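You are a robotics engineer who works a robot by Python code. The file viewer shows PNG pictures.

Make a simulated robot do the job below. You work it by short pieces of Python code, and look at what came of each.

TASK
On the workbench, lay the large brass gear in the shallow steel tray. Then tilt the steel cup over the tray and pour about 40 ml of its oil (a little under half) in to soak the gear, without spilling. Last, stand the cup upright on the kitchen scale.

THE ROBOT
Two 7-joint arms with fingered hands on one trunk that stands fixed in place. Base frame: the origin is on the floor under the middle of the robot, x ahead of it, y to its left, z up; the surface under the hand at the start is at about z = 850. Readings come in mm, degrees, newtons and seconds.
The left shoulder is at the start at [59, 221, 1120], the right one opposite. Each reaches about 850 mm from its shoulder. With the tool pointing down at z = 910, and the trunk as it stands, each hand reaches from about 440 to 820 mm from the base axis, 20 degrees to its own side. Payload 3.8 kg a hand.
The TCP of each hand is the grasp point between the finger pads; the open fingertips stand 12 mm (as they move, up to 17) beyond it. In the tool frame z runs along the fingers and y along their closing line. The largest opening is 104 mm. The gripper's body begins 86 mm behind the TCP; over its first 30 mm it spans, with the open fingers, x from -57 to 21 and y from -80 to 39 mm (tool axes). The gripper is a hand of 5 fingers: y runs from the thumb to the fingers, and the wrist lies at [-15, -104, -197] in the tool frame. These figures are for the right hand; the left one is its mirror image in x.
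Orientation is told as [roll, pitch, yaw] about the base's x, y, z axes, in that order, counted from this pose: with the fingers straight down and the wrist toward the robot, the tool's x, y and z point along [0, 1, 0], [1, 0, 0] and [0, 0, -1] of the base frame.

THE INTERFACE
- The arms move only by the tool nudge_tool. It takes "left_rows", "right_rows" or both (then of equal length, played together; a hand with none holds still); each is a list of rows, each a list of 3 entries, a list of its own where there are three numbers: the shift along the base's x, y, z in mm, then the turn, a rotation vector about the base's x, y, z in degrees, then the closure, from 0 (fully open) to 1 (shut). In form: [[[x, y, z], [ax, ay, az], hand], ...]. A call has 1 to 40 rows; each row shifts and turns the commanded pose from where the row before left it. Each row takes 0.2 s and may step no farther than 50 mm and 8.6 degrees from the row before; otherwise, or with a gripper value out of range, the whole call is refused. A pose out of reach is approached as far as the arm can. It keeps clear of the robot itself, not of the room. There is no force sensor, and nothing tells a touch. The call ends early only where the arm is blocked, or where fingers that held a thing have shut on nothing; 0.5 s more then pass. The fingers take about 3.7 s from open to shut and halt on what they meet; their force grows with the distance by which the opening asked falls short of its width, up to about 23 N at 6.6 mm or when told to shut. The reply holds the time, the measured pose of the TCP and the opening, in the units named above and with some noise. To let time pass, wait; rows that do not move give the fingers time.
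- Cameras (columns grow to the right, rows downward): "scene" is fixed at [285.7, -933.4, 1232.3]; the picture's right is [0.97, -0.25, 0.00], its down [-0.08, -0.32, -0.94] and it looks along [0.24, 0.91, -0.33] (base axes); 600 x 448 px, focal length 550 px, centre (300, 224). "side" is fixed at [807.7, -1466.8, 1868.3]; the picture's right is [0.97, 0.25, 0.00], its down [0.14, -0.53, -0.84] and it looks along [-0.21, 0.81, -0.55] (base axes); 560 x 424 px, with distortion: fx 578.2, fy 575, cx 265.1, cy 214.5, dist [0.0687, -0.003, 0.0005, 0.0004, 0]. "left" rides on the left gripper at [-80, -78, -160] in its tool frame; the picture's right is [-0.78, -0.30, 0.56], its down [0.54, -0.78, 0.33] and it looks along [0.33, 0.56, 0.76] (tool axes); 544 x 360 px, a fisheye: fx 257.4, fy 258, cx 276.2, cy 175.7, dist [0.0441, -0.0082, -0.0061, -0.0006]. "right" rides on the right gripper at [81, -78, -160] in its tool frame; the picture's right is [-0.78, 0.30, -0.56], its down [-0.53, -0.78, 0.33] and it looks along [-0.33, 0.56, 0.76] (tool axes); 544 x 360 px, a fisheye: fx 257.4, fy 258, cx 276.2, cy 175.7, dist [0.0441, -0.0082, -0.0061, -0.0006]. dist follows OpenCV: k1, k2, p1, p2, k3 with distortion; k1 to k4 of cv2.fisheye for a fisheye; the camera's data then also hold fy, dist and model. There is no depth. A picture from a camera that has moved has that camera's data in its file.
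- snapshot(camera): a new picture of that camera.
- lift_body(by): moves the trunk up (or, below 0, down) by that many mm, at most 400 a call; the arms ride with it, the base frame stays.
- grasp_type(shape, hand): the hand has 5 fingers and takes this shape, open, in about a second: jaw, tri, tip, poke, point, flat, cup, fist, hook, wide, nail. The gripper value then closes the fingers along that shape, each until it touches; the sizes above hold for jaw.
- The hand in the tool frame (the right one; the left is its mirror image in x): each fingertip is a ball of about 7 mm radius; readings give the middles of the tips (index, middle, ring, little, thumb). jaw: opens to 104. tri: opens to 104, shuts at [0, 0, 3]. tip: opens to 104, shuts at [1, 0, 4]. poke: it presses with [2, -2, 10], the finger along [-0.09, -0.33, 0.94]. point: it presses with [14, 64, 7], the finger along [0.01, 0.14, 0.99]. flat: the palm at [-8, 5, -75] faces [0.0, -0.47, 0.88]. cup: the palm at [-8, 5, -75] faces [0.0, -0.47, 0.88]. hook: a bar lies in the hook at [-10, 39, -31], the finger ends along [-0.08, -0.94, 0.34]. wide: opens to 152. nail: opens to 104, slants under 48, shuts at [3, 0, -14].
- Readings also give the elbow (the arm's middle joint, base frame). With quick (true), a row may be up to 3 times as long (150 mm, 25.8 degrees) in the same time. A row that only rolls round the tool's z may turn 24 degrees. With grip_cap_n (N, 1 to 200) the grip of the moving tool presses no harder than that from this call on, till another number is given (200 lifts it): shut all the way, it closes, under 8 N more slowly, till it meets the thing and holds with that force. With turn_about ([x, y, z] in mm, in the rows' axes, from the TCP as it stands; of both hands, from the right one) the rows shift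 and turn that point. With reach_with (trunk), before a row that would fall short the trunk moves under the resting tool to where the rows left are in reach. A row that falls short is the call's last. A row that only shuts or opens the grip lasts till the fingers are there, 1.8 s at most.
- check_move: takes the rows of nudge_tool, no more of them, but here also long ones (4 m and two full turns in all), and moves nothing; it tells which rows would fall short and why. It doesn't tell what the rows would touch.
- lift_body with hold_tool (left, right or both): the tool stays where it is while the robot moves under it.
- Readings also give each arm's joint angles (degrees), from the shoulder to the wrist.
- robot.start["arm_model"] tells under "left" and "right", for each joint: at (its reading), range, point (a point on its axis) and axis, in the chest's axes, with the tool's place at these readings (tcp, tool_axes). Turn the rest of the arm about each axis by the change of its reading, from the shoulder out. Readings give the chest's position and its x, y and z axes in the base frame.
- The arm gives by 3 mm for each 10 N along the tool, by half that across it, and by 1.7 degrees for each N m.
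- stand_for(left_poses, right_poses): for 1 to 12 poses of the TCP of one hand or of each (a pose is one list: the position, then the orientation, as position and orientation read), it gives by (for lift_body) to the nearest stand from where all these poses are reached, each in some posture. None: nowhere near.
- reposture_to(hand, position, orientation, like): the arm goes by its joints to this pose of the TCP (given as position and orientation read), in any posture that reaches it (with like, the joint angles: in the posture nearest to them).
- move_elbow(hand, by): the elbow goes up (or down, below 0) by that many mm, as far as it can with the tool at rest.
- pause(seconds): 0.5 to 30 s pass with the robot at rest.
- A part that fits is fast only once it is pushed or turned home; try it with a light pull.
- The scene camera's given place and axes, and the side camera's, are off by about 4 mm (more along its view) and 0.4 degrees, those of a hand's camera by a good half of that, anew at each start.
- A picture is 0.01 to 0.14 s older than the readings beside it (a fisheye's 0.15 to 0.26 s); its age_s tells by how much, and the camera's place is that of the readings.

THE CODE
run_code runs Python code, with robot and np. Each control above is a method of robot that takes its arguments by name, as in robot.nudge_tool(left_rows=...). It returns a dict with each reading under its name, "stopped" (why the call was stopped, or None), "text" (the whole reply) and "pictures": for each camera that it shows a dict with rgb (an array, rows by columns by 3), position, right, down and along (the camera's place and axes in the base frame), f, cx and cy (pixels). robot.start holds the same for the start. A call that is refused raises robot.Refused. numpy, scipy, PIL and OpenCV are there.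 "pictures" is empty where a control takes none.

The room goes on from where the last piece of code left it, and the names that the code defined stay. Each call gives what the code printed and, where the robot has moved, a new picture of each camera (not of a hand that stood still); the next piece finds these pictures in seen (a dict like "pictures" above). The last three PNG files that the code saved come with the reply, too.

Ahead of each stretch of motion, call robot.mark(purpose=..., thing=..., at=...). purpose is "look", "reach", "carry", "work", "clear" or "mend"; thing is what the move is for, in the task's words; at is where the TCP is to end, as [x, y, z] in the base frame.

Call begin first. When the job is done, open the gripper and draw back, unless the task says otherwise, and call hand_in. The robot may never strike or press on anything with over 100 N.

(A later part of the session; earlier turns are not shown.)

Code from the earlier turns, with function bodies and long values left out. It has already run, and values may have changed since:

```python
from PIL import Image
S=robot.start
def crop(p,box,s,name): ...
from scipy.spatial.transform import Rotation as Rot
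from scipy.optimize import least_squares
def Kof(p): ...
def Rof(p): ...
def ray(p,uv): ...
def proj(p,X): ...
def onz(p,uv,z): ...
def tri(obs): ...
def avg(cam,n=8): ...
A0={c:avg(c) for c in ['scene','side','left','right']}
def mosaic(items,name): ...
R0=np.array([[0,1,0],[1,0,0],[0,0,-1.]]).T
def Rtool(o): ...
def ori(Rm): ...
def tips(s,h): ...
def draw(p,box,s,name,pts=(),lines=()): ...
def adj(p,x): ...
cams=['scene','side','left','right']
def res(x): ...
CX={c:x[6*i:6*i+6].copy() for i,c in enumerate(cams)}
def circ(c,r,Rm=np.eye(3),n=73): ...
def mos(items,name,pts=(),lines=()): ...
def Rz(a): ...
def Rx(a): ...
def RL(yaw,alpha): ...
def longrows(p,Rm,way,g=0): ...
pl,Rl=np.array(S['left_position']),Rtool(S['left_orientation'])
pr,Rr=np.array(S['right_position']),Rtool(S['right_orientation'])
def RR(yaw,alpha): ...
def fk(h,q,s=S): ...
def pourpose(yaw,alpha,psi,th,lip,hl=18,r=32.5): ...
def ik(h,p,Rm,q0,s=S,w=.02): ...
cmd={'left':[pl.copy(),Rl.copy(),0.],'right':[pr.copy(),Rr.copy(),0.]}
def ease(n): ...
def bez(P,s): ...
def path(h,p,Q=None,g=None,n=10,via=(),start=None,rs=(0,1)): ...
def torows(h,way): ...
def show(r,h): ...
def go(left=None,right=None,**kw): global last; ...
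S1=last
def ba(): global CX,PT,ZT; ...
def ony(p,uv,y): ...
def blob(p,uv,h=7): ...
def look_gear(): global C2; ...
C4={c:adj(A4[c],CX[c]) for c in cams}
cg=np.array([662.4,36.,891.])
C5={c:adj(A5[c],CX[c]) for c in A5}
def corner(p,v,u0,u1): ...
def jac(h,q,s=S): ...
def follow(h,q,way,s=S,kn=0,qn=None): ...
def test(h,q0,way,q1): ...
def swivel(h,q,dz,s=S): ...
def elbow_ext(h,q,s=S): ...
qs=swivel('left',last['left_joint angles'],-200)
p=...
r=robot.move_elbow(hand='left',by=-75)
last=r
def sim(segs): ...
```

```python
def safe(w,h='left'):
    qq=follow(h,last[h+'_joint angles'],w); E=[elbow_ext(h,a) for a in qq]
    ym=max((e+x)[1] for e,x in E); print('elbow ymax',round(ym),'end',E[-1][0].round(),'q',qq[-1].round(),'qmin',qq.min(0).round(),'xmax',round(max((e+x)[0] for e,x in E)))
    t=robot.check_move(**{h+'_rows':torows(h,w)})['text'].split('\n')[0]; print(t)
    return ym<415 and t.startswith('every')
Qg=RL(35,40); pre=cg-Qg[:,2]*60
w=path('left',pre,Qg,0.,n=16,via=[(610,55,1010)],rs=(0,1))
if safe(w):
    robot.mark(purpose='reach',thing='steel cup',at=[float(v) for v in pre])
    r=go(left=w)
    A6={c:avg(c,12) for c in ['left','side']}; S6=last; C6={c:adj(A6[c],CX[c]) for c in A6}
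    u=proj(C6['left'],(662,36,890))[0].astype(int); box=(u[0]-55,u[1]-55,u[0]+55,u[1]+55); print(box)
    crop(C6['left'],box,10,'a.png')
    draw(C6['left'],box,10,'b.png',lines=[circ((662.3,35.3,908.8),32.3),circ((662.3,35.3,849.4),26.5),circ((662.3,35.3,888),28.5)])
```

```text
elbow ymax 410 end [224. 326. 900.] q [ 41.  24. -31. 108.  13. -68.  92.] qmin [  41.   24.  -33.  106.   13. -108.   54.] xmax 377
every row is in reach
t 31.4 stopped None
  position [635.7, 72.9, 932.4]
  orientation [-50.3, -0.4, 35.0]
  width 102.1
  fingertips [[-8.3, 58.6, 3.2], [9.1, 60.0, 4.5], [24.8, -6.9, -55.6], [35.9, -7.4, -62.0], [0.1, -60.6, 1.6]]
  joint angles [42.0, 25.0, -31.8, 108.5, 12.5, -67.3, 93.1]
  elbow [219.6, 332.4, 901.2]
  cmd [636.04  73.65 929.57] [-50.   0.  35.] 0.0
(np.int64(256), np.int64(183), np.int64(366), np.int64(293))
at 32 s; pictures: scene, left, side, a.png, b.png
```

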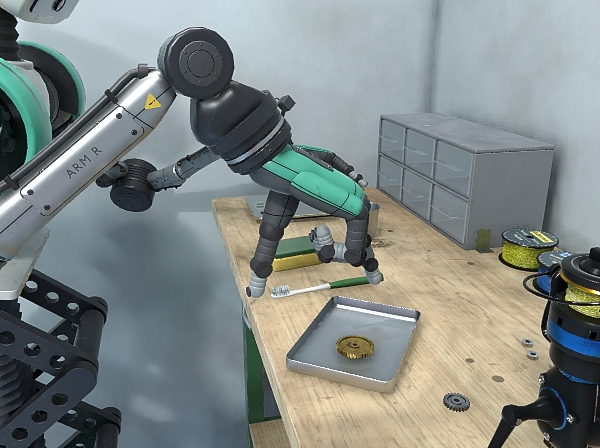

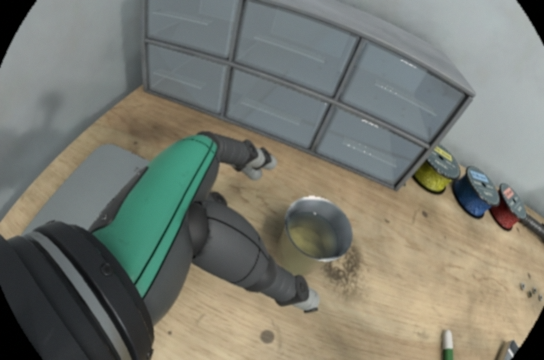

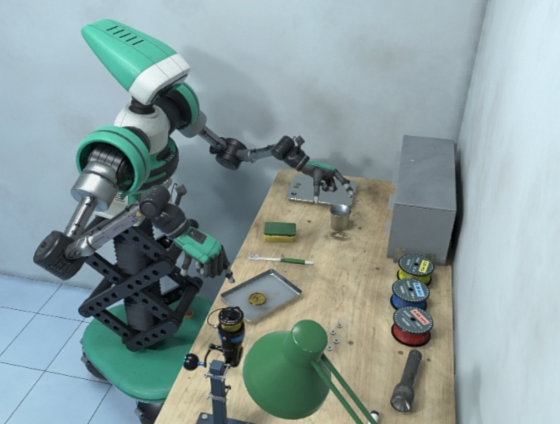

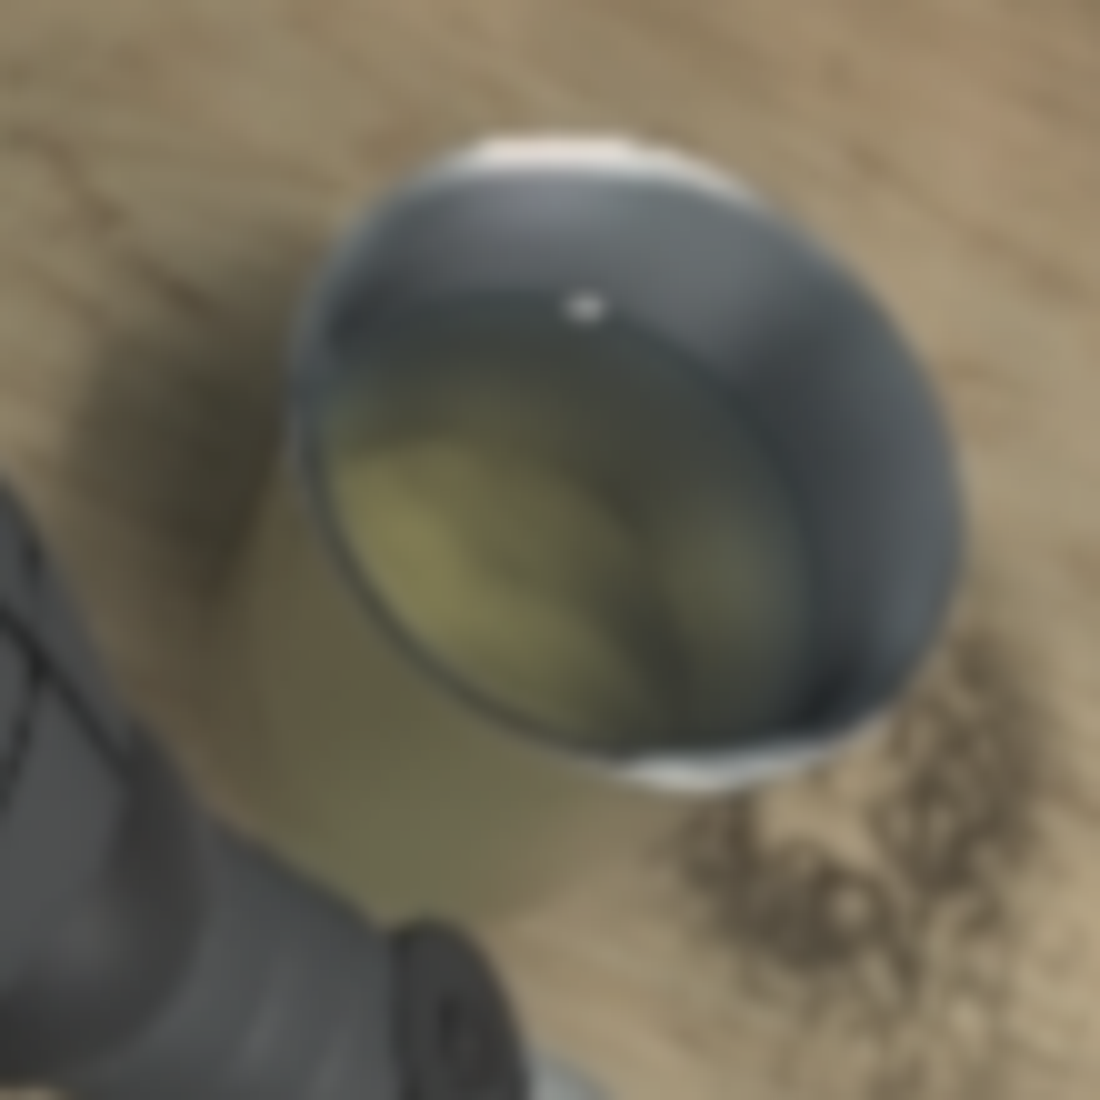

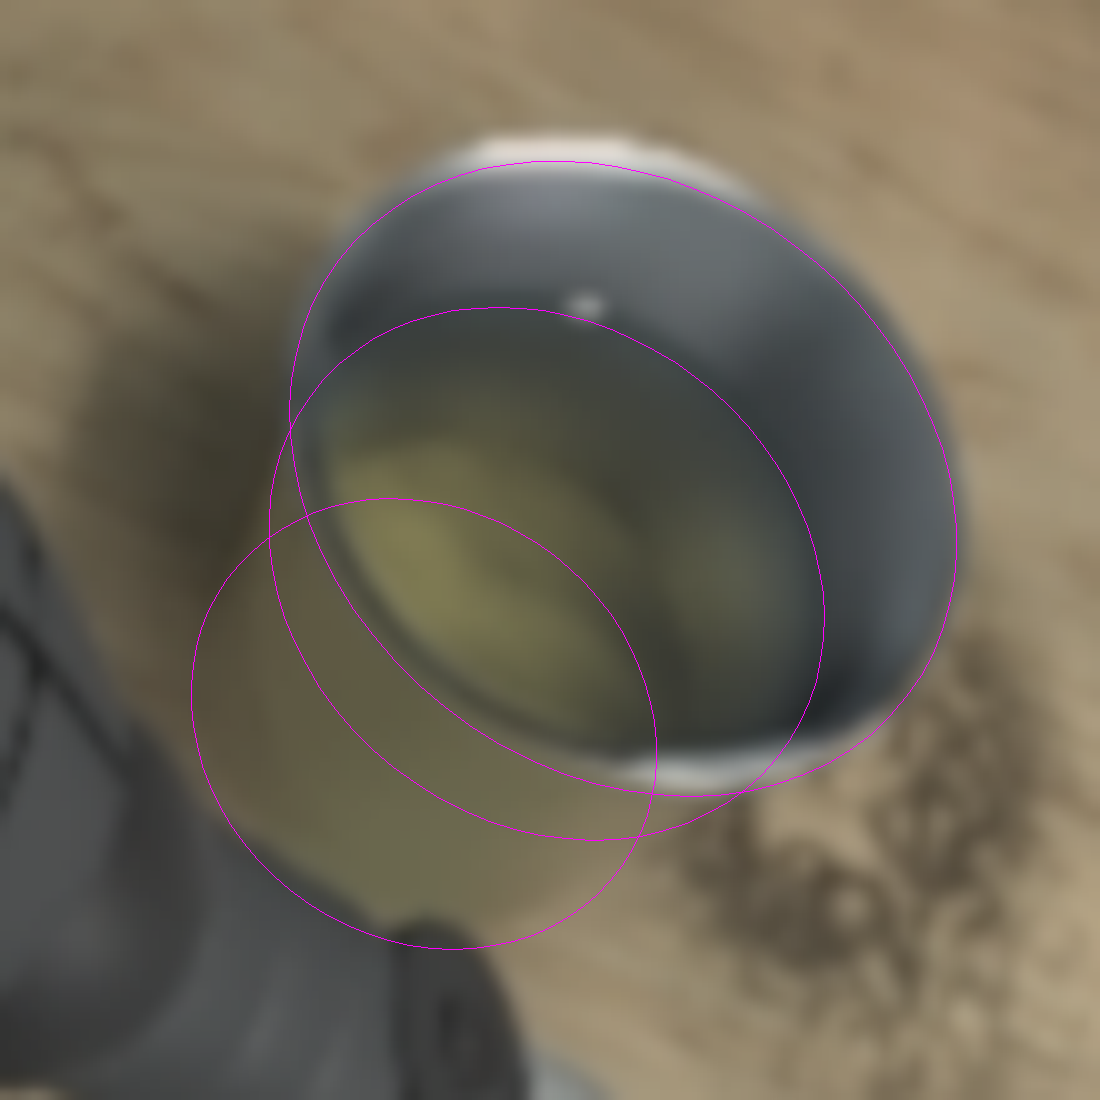

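```python
from scipy.ndimage import map_coordinates, gaussian_filter1d
def edgepts(p,curve,chan,sign,w=3.,sm=3):
    u=proj(p,curve); t=np.gradient(u,axis=0); n=np.c_[t[:,1],-t[:,0]]; n/=np.linalg.norm(n,axis=1)[:,None]
    if ((u-u.mean(0))*n).sum()<0: n=-n
    s=np.arange(-w-1,w+1.01,.1); out=[];st=[]
    for a,b in zip(u,n):
        xy=a+s[:,None]*b; v=map_coordinates(chan,[xy[:,1]-.5,xy[:,0]-.5],order=3,prefilter=False); g=sign*gaussian_filter1d(v,sm,order=1)
        g[:10]=-99;g[-10:]=-99; i=np.argmax(g); out.append(xy[i]); st.append(g[i]*10)
    return np.array(out),np.array(st)
def chroma(p):
    a=p['rgb'].astype(float); return a[...,0]-1.0*a[...,2]
def fitrim(p,c,r=32.6):
    c=np.array(c,float)
    for it in range(2):
        e,s=edgepts(p,circ(c,r),chroma(p),1); X=np.array([onz(p,a,c[2]) for a in e[s>5]])
        f=least_squares(lambda x:np.hypot(X[:,0]-x[0],X[:,1]-x[1])-x[2],[c[0],c[1],r],loss='soft_l1',f_scale=.2); c[:2]=f.x[:2]; r=f.x[2]
    return c,r,len(X),f.fun.std()
for nm,p in [('l0',adj(A0['left'],CX['left'])),('r0',adj(A0['right'],CX['right'])),('l5',C5['left']),('l6',C6['left'])]: print(nm,fitrim(p,(662.5,35.3,909)))
cc=fitrim(C6['left'],(662.5,35.3,909))[0]
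dv=Qg[:,2]*[1,1,0]; dv/=np.linalg.norm(dv)
tgt=np.array([cc[0],cc[1],886.])-2.3*dv
w=path('left',cmd['left'][0]+tgt-last['left_position'],Qg,.25,n=8)
if safe(w):
    robot.mark(purpose='reach',thing='steel cup',at=[float(v) for v in tgt])
    r=go(left=w,grip_cap_n=16)
    A7={c:avg(c,16) for c in ['left','side']}; S7=last; C7={c:adj(A7[c],CX[c]) for c in A7}
    u=proj(C7['left'],(662,36,895))[0].astype(int); box=(u[0]-70,u[1]-70,u[0]+70,u[1]+70); print(box,tgt,fitrim(C7['left'],cc))
    draw(C7['left'],box,8,'a.png',tips(last,'left'))
    crop(C7['side'],(290,160,380,250),10,'b.png')
```

```text
l0 (array([662.49,  36.17, 909.  ]), np.float64(33.08111018291195), 60, np.float64(0.6582401463395601))
r0 (array([663.25,  35.84, 909.  ]), np.float64(32.68269179145155), 65, np.float64(0.710643432675771))
l5 (array([661.43,  36.36, 909.  ]), np.float64(33.1209345203031), 68, np.float64(0.38555979110650906))
l6 (array([663.93,  35.45, 909.  ]), np.float64(33.03152204787869), 64, np.float64(0.3212397829905843))
elbow ymax 406 end [234. 297. 896.] q [ 43.  19. -36.  97.   7. -60.  95.] qmin [ 42.  19. -36.  97.   7. -67.  93.] xmax 303
every row is in reach
t 36.2 stopped None
  position [663.8, 37.6, 886.2]
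  orientation [-50.3, -0.3, 35.0]
  width 79.2
  fingertips [[-8.7, 49.7, 4.0], [9.1, 44.9, 3.9], [24.3, -6.8, -56.0], [35.9, -7.4, -62.0], [-0.3, -45.3, 3.6]]
  joint angles [43.6, 18.8, -36.6, 97.0, 6.5, -60.0, 95.3]
  elbow [234.6, 300.5, 895.6]
  cmd [662.95  38.08 883.17] [-50.   0.  35.] 0.25
(np.int64(212), np.int64(151), np.int64(352), np.int64(291)) [662.61  37.33 886.  ] (array([663.71,  35.43, 909.  ]), np.float64(33.130573447327784), 56, np.float64(0.6325840980793656))
at 37 s; pictures: scene, left, side, a.png, b.png
```

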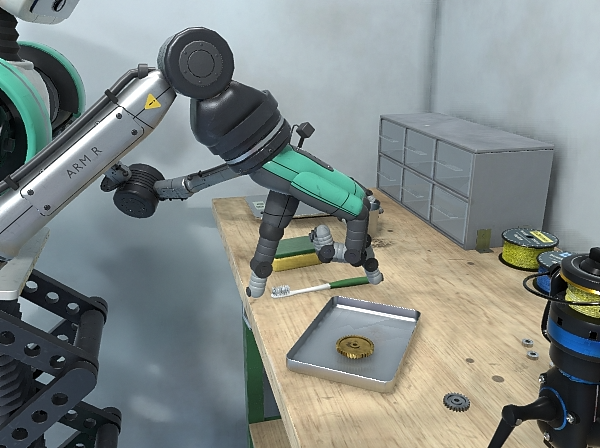

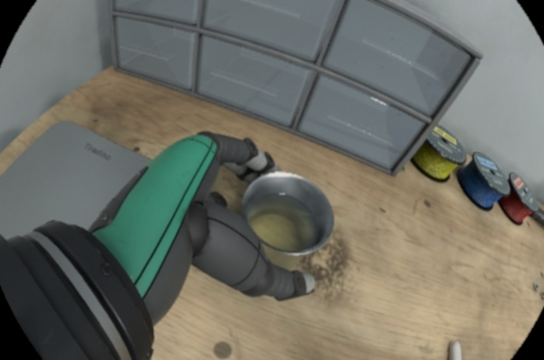

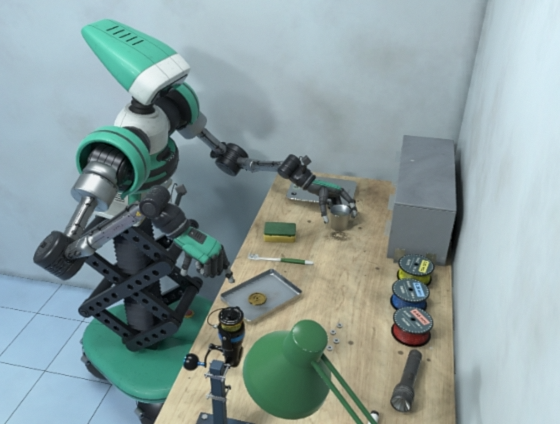

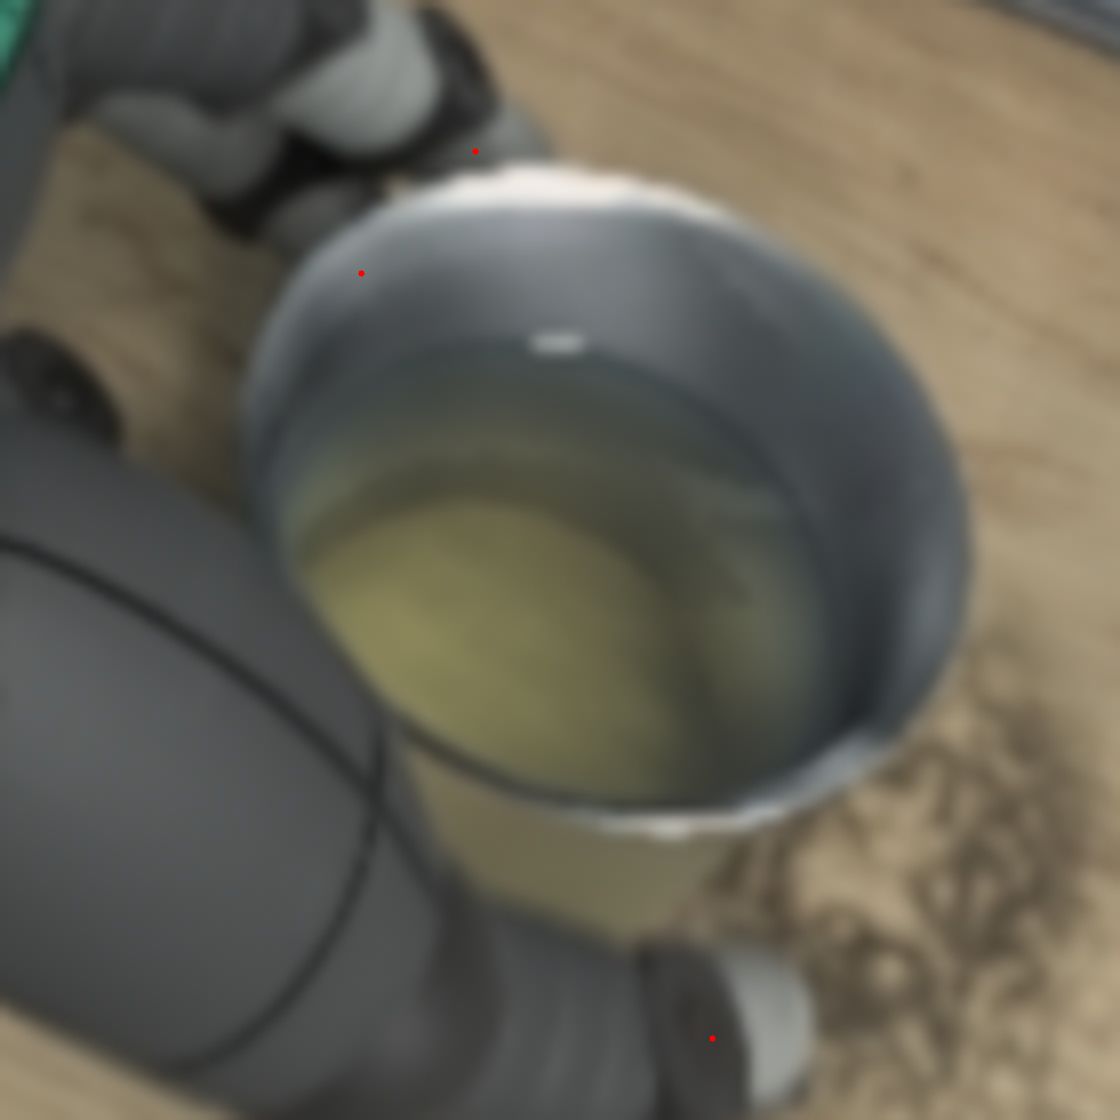

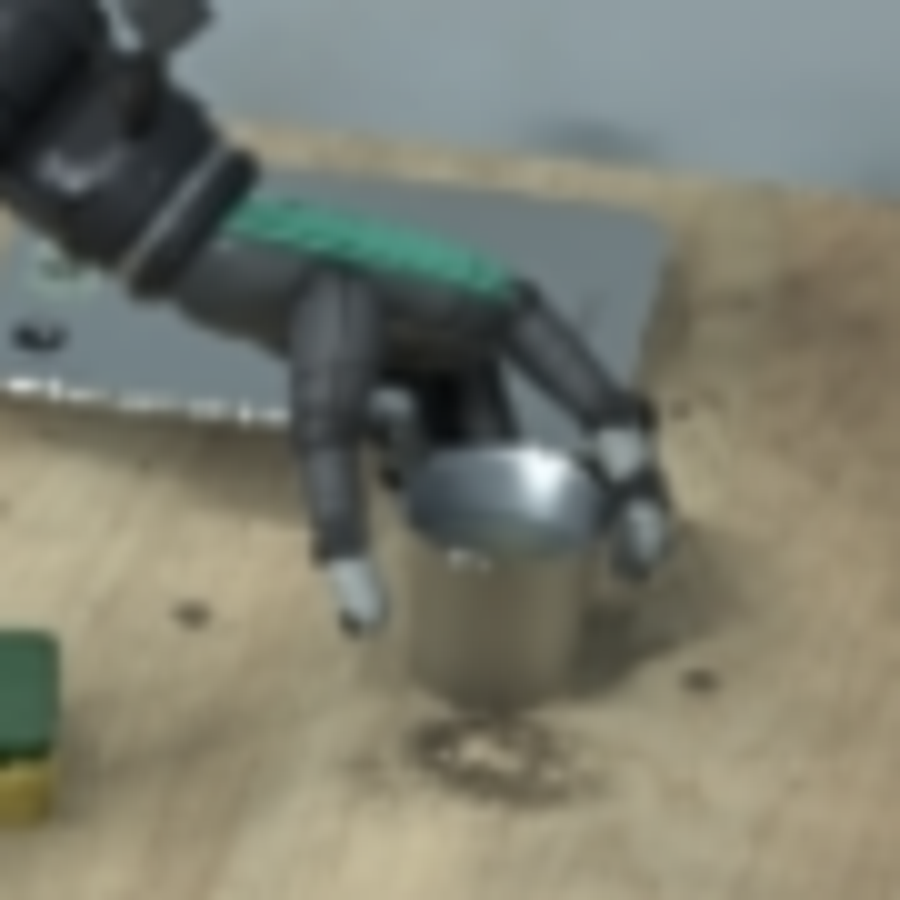

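```python
p=cmd['left'][0]-Qg[:,1]*1.0
robot.mark(purpose='reach',thing='steel cup',at=[663,37,886])
r=go(left=[[p,Qg,g] for g in [.33,.39,.43,.47,.55,1,1,1]],grip_cap_n=16)
BOX=(212,151,352,291)
def cupview(n=16):
    global C
    C={c:adj(avg(c,n),CX[c]) for c in cams}; return C
C8=cupview(); S8=last
print(fitrim(C8['left'],cc))
draw(C8['left'],BOX,8,'a.png',tips(last,'left'))
crop(C8['side'],(290,160,380,250),10,'b.png')
```

```text
t 39.7 stopped None
  position [662.4, 38.5, 885.2]
  orientation [-50.2, -0.3, 35.0]
  width 51.5
  fingertips [[-8.7, 32.8, 4.0], [8.7, 32.6, 3.4], [25.1, -5.4, -63.8], [37.0, -5.7, -68.8], [0.0, -35.4, 3.4]]
  joint angles [43.3, 18.9, -36.6, 97.1, 6.3, -60.0, 95.4]
  elbow [232.9, 298.4, 900.7]
  cmd [662.13  37.51 883.17] [-50.   0.  35.] 1
(array([664.22,  37.25, 909.  ]), np.float64(33.53845705122891), 47, np.float64(0.28982254431476184))
at 42 s; pictures: scene, left, side, a.png, b.png
```

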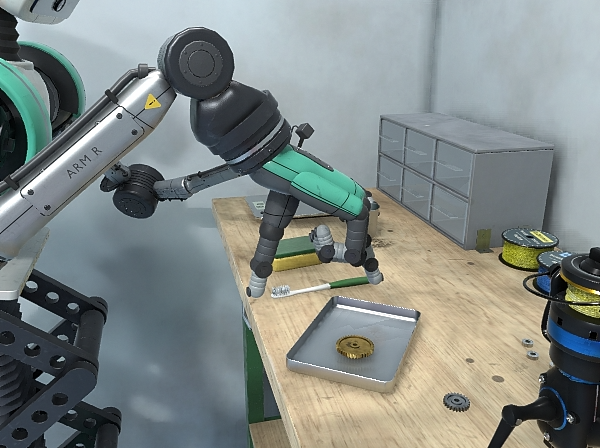

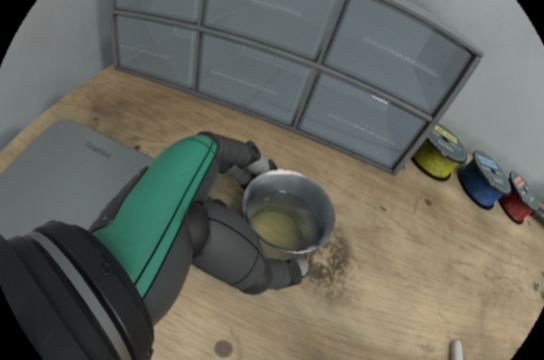

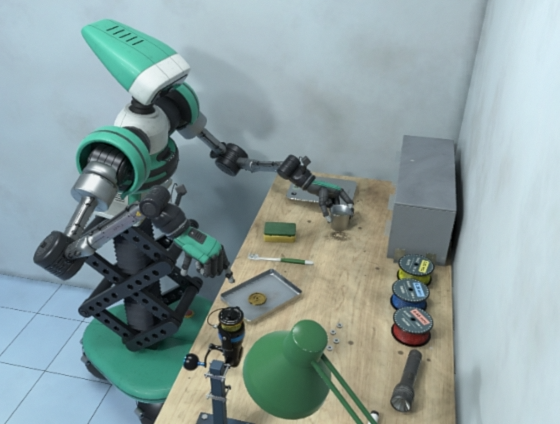

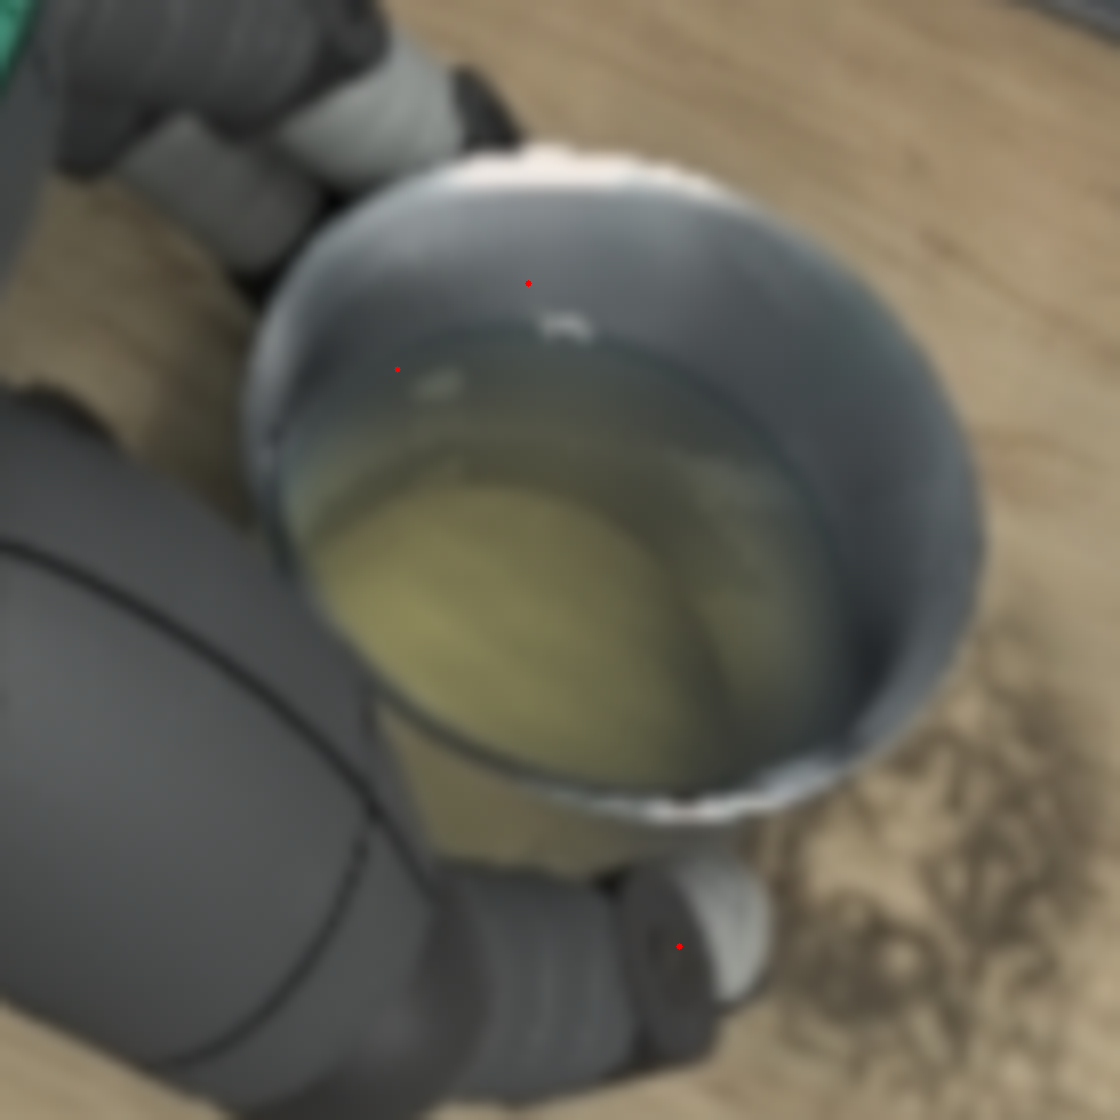

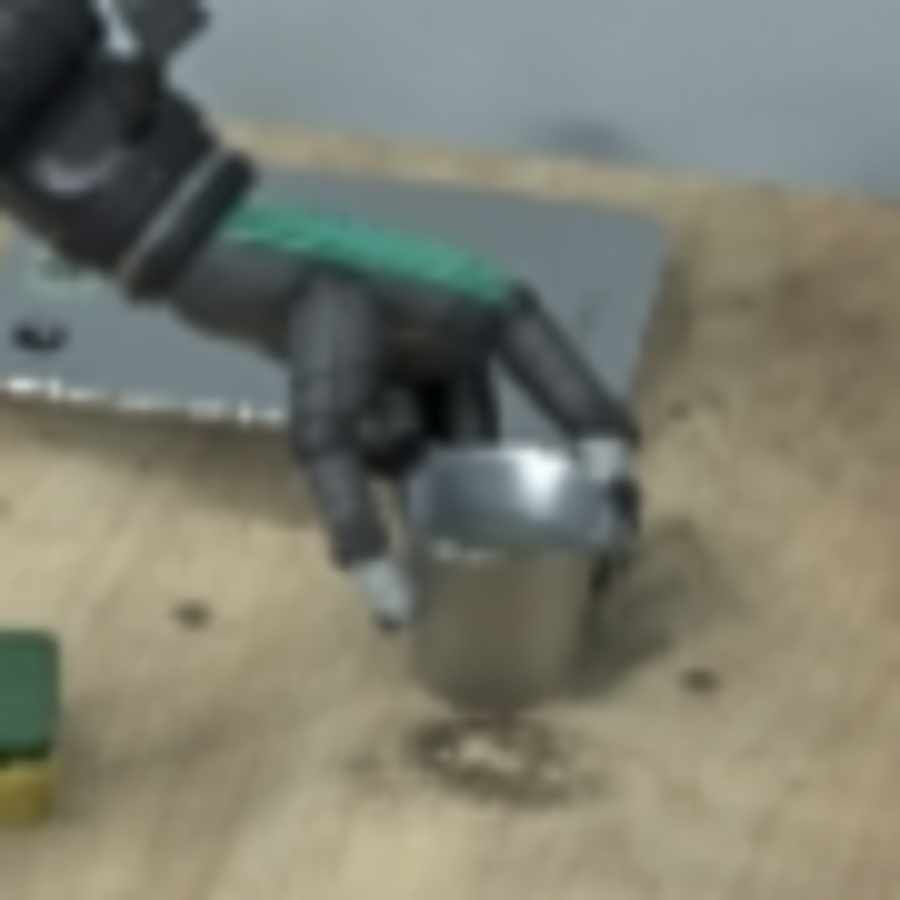

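```python
w=path('left',cmd['left'][0]+[-3,-20,60],Qg,1.,n=9,via=[cmd['left'][0]+[0,0,35]])
if safe(w):
    robot.mark(purpose='carry',thing='steel cup',at=[float(v) for v in w[-1][0]])
    r=go(left=w)
    C9=cupview(); S9=last
    draw(C9['left'],BOX,8,'a.png',tips(last,'left'))
    crop(C9['side'],(290,150,380,240),10,'b.png')
```

```text
elbow ymax 376 end [259. 284. 913.] q [ 49.  16. -36. 100.   8. -69.  95.] qmin [ 44.  16. -36.  97.   7. -69.  94.] xmax 327
every row is in reach
t 46.1 stopped None
  position [659.4, 16.7, 943.8]
  orientation [-50.2, -0.3, 35.0]
  width 51.5
  fingertips [[-8.7, 32.8, 4.0], [8.7, 32.6, 3.4], [25.1, -3.8, -65.1], [37.1, -6.0, -70.7], [-2.2, -35.0, 3.3]]
  joint angles [49.3, 16.0, -36.7, 99.6, 7.8, -68.9, 94.9]
  elbow [258.4, 283.8, 914.4]
  cmd [659.13  17.51 943.17] [-50.   0.  35.] 1.0
at 48 s; pictures: scene, left, side, a.png, b.png
```

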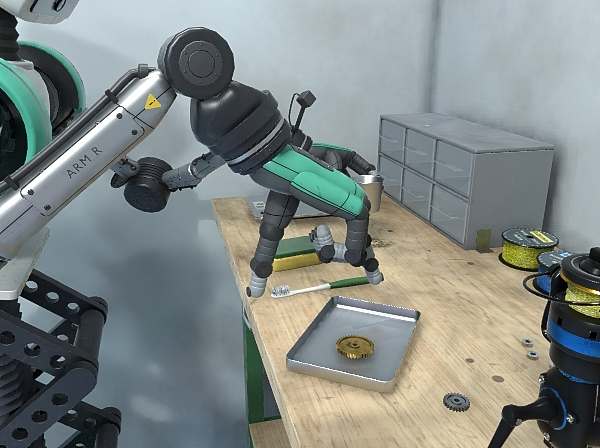

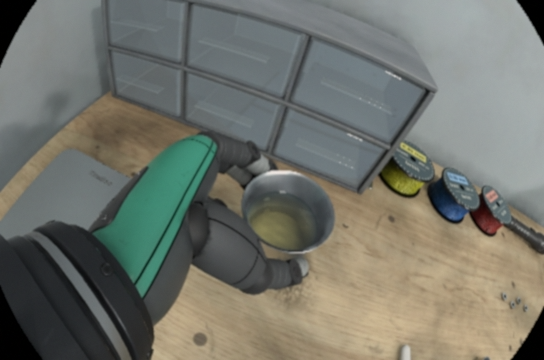

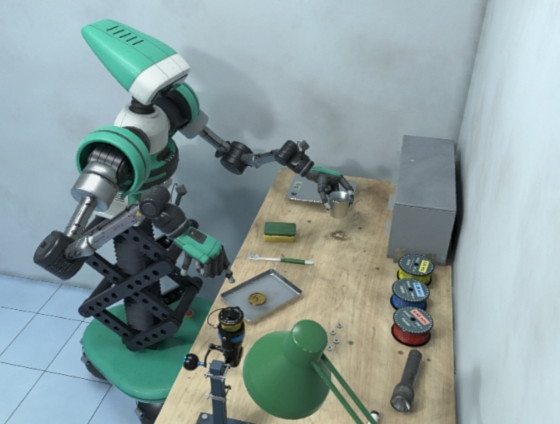

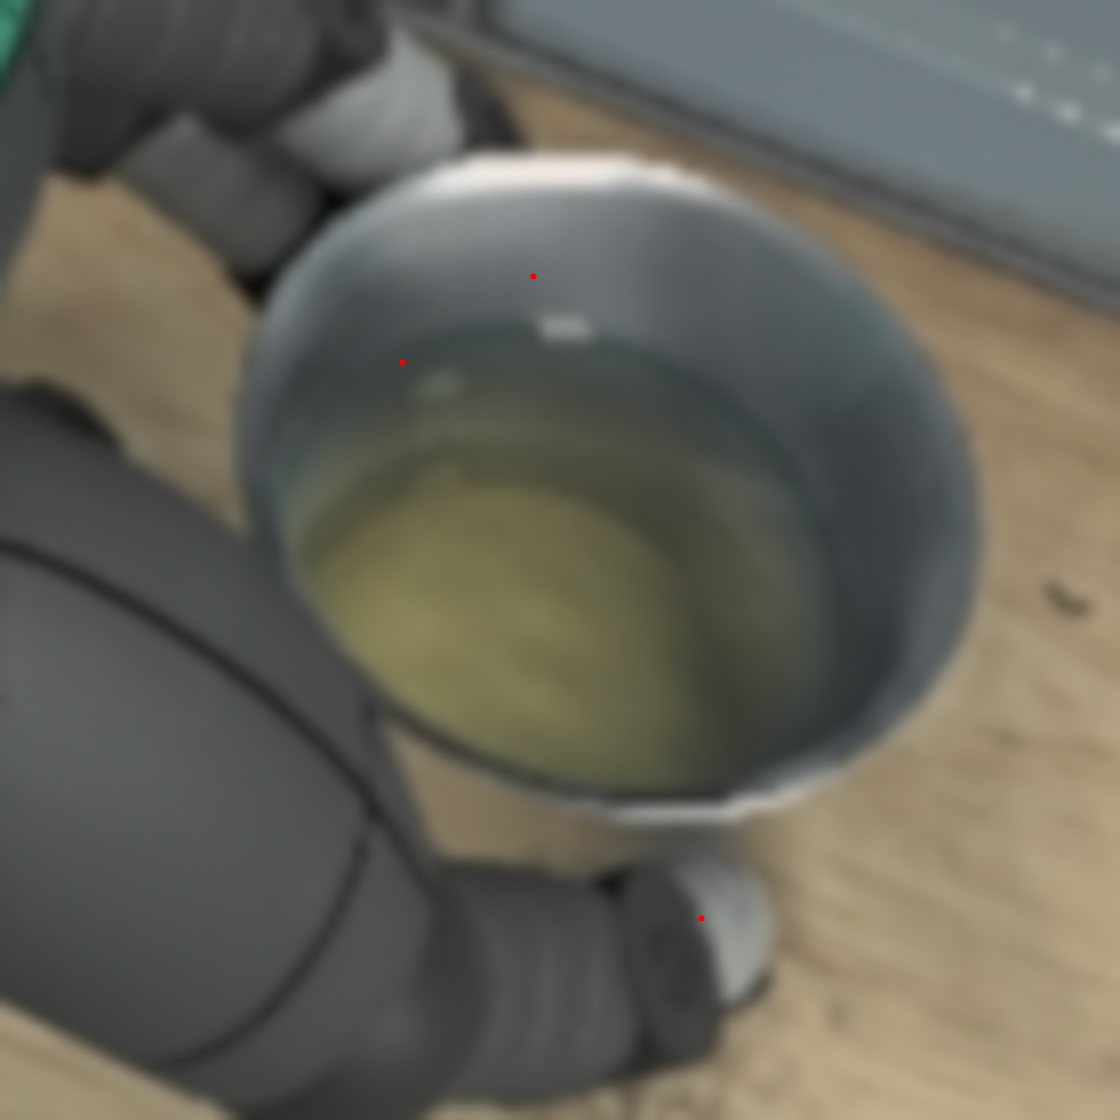

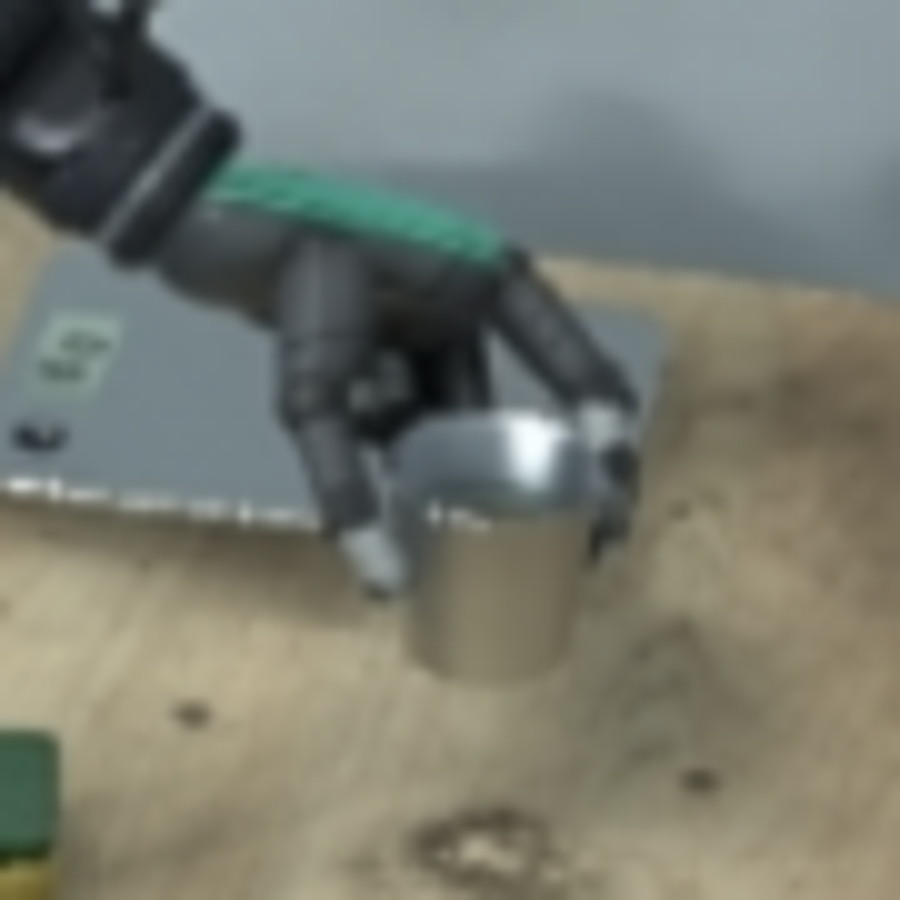

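```python
sc=adj(A0['scene'],CX['scene']); c0=np.array([662.6,35.6]); vd=c0-sc['position'][:2]; vd/=np.linalg.norm(vd); lat=np.array([vd[1],-vd[0]])
g=sc['rgb'].astype(float).mean(2)
for h in range(3,60,4):
    o=[]
    for sg in (-1,1):
        rr=np.arange(22,36,.05); X=np.c_[c0+sg*rr[:,None]*lat,np.full(len(rr),849.4+h)]; u=proj(sc,X)
        v=map_coordinates(g,[u[:,1]-.5,u[:,0]-.5],order=3); d=np.gradient(v); m=(abs(rr-(26.5+h*.07))<2.2); o.append(rr[m][np.argmax(d[m])])
    print(h,np.round(o,1),round(np.mean(o),2))
def frame(n):
    n=np.array(n,float)/np.linalg.norm(n); a=np.cross([0,1,0],n); a/=np.linalg.norm(a); return np.c_[a,np.cross(n,a),n]
def fitpose(p,c,n,r=33.1,thr=4,name=None,pri=10.):
    c=np.array(c,float); n=np.array(n,float); n0=n.copy(); Fm=frame(n0)
    x=np.r_[c,0,0]
    for it in range(2):
        e,s=edgepts(p,circ(c,r,frame(n),145),chroma(p),1,w=2.5); e=e[s>thr]; D=np.array([ray(p,a)[1] for a in e]); o=p['position']
        def f(x):
            nn=n0+Fm[:,:2]@np.radians(x[3:]); nn/=np.linalg.norm(nn); X=o+D*(((x[:3]-o)@nn)/(D@nn))[:,None]
            return np.r_[np.linalg.norm(X-x[:3],axis=1)-r,x[3:]*.2/pri]
        so=least_squares(f,x,loss='cauchy',f_scale=.2); x=so.x; c=x[:3]; n=n0+Fm[:,:2]@np.radians(x[3:]); n/=np.linalg.norm(n)
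    return c,n,len(e),np.median(abs(so.fun))
for nm,p,c in [('6',C6['left'],cc),('7',C7['left'],cc),('8',C8['left'],(664.2,37.2,909)),('9',C9['left'],(661,15.5,967.5))]:
    a=fitpose(p,c,[0,0,1]); print(nm,a[0],np.degrees(a[1][:2]),a[2:])
def enh(p,box,s,name,lines=(),lo=35,hi=135):
    q=dict(p); q['rgb']=np.clip((p['rgb'].astype(float)-lo)*255/(hi-lo),0,255).astype(np.uint8); return draw(q,box,s,name,lines=lines)
c7=np.array([663.71,35.43,0])
enh(C7['left'],BOX,8,'a.png',[circ(c7+[0,0,909],33.1),circ(c7+[0,0,887],28.3),circ(c7+[0,0,851],25.5)])
draw(C9['scene'],(340,150,400,230),12,'b.png',lines=[circ((660.5,15.5,967.5),33),circ((660.5,15.5,908),26.5)])
```

```text
3 [26.5 27.1] 26.75
7 [26.6 26.9] 26.75
11 [26.8 28.3] 27.53
15 [26.9 28.1] 27.5
19 [27.2 28.2] 27.68
23 [27.2 28.2] 27.65
27 [27.3 28. ] 27.63
31 [27.4 29.4] 28.4
35 [26.8 29.4] 28.08
39 [27.2 29.3] 28.23
43 [27.4 29.2] 28.25
47 [27.6 30.7] 29.13
51 [32.3 30.7] 31.48
55 [28.2 30.6] 29.35
59 [32.1 31. ] 31.53
6 [664.71  35.2  907.7 ] [-0.93  0.24] (143, np.float64(0.11964264202609343))
7 [663.8   35.39 908.89] [-0.64 -0.61] (114, np.float64(0.10190202077879462))
8 [663.28  37.24 910.06] [-0.73 -0.13] (102, np.float64(0.0875824405847645))
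9 [658.67  16.01 968.65] [-1.85  1.79] (105, np.float64(0.06575700469458923))
at 48 s; pictures: a.png, b.png
```

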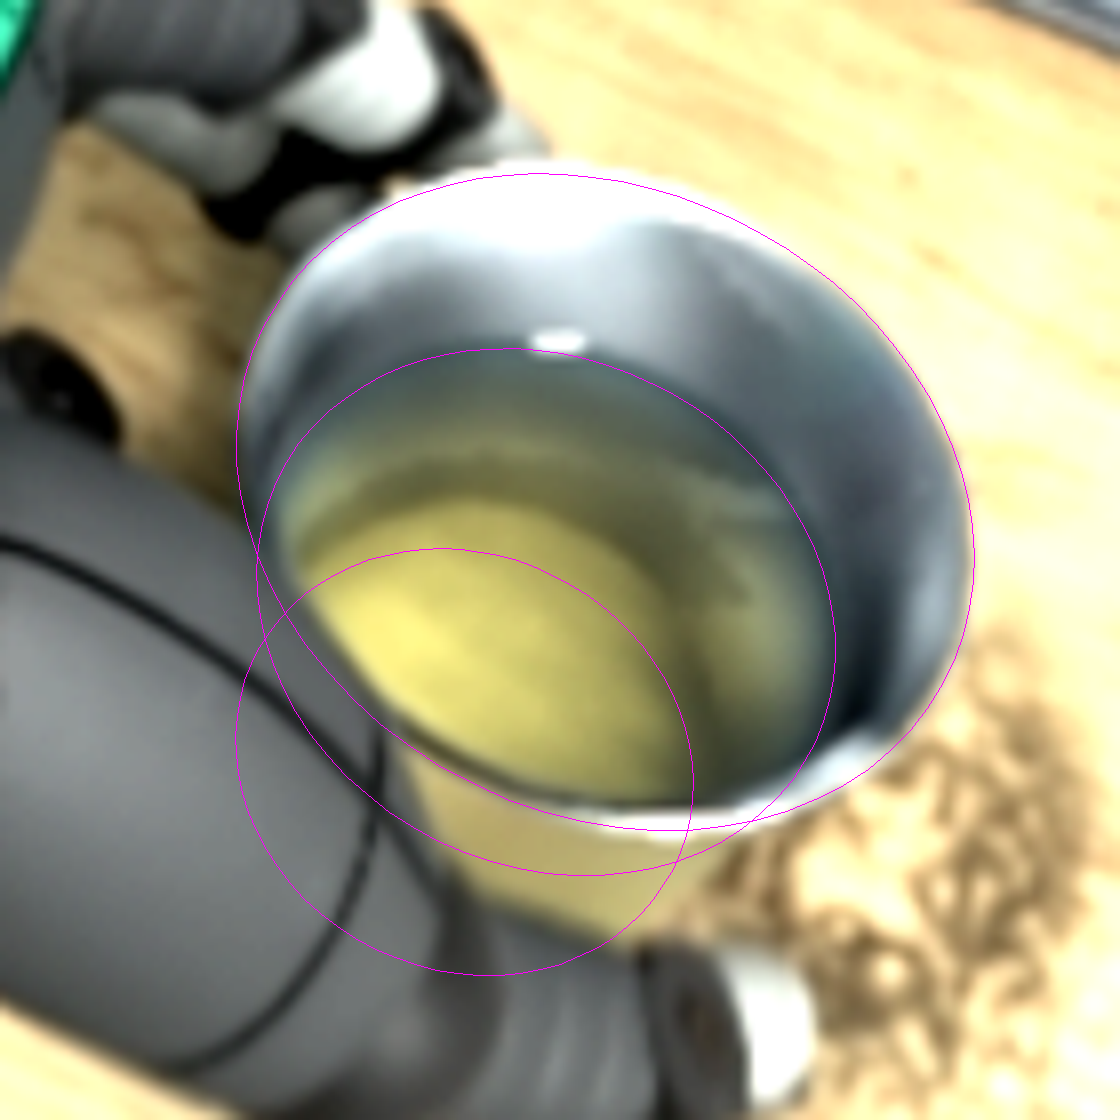

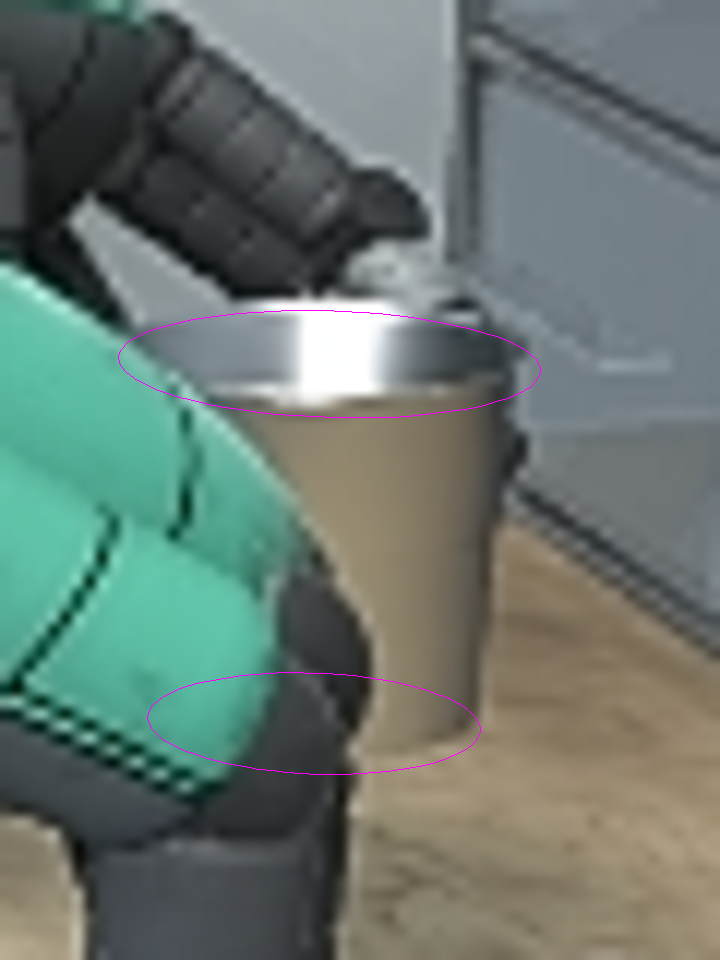

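```python
H=59.6
def rin(h): return np.interp(h,[0,52,55,57.5,H],[25.9,28.6,29.2,30.6,32.4])
gx=np.arange(-33,33.01,.5); GX,GY,GH=np.meshgrid(gx,gx,np.arange(1.625,H,.25),indexing='ij'); m=np.hypot(GX,GY)<rin(GH); G=np.c_[GX[m],GY[m],GH[m]]; dV=.5*.5*.25/1000
def keep(th,head=0):
    t=np.radians(th); hh=np.linspace(0,H,200); cr=(hh*np.cos(t)-rin(hh)*np.sin(t)).max()
    return ((G[:,2]*np.cos(t)-G[:,0]*np.sin(t))<cr+head).sum()*dV
V0=(G[:,2]<38.3).sum()*dV; print('V0',V0)
for th in range(30,62,2): print(th,round(V0-keep(th),1),round(V0-keep(th,1.5),1))
print('gear',onz(C4['scene'],(270+510/6,280+386/6),857))
Rt=Rtool(S9['left_orientation']); nb=np.r_[np.radians([-1.2,1.8]),1]; nb/=np.linalg.norm(nb)
rim_t=Rt.T@(np.array([659,16,968.8])-S9['left_position']); n_t=Rt.T@nb
e0=np.array([np.cos(np.radians(-100)),np.sin(np.radians(-100)),0]); e0-=nb*(e0@nb); e0/=np.linalg.norm(e0); e_t=Rt.T@e0
CT=np.c_[e_t,np.cross(n_t,e_t),n_t]; lip_t=rim_t+32.5*e_t
def Ry(a): return Rot.from_euler('y',a,degrees=True).as_matrix()
def cup_pose(lip,head,th):
    Q=Rz(head)@Ry(th)@CT.T; return [np.array(lip,float)-Q@lip_t,Q,1.]
HEAD=-153
def lipz(th): t=np.radians(th); return 879+H*np.cos(t)-6*np.sin(t)
def PP(th): return cup_pose((520,-323,lipz(th)),HEAD,th)
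def sm(t): return .5-.5*np.cos(np.pi*np.clip(t,0,1))
p0,Q0,_=cmd['left']; lip0=p0+Q0@lip_t; Qn=cup_pose(lip0,-100,0)[1]; dr=Rot.from_matrix(Qn.T@Q0).as_rotvec()
w=[]
for i in range(1,27):
    s=sm(i/21); th=27*sm((i-13)/13)
    lip=lip0+(np.array([520,-323,0])-lip0)*s; lip[2]=lip0[2]+(lipz(27)-lip0[2])*sm((i-8)/18)
    Q=cup_pose(lip,-100+(HEAD+100)*s,th)[1]@Rot.from_rotvec(dr*(1-s)).as_matrix(); w.append([lip-Q@lip_t,Q,1.])
ok=safe(w+[PP(t) for t in (33,40,47,54,60,66)])
if ok:
    robot.mark(purpose='carry',thing='steel cup',at=[float(v) for v in w[-1][0]])
    r=go(left=w)
def cupnow():
    Rt=Rtool(last['left_orientation']); return np.array(last['left_position'])+Rt@rim_t,Rt@n_t
def views():
    C=cupview(); c,n=cupnow(); Fm=frame(n)
    print('model',c,n,'tilt',np.degrees(np.arccos(n[2])))
    ls=[circ(c,33,Fm),circ(c-n*H,26.5,Fm)]
    draw(C['left'],(222,141,402,321),6,'a.png')
    it=[(C['right'],proj(C['right'],c)[0],50,6),(C['side'],proj(C['side'],c-n*20)[0],30,10)]
    a=[draw(p,(int(u[0]-h),int(u[1]-h),int(u[0]-h)+2*h,int(u[1]-h)+2*h),s,None,lines=l) for l in ([],ls) for p,u,h,s in it]
    Image.fromarray(np.vstack([np.hstack(a[:2]),np.hstack(a[2:])])).save('b.png')
    draw(C['scene'],(270,230,440,400),6,'c.png')
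    return C
C10=views(); S10=last
```

```text
V0 83.7861875
30 -7.2 -11.6
32 -3.5 -7.9
34 0.3 -4.2
36 4.3 -0.3
38 8.5 3.7
40 12.8 8.0
42 17.4 12.5
44 22.2 17.2
46 27.3 22.1
48 32.4 27.3
50 37.3 32.3
52 41.7 36.8
54 45.9 41.3
56 50.0 45.5
58 53.8 49.5
60 57.4 53.2
gear [ 505.46 -356.15  857.  ]
elbow ymax 362 end [298. 133. 973.] q [ 67. -12. -77.  74. -14. -50.  61.] qmin [ 49. -12. -77.  66. -14. -69.  55.] xmax 379
every row is in reach
t 55.7 stopped None
  position [556.3, -304.4, 924.3]
  orientation [-28.2, -19.3, -21.3]
  width 50.3
  fingertips [[-8.7, 32.8, 4.0], [8.7, 32.6, 3.4], [25.1, -3.8, -65.1], [37.1, -6.0, -70.7], [0.2, -35.5, 3.0]]
  joint angles [86.8, -6.2, -86.7, 69.0, 34.0, -38.5, 79.8]
  elbow [338.1, 159.5, 1056.0]
  cmd [ 556.87 -303.79  922.54] [-28.19 -19.06 -21.42] 1.0
model [ 545.16 -310.45  945.86] [-0.41 -0.21  0.89] tilt 27.153303595863797
at 58 s; pictures: scene, left, side, a.png, b.png, c.png
```

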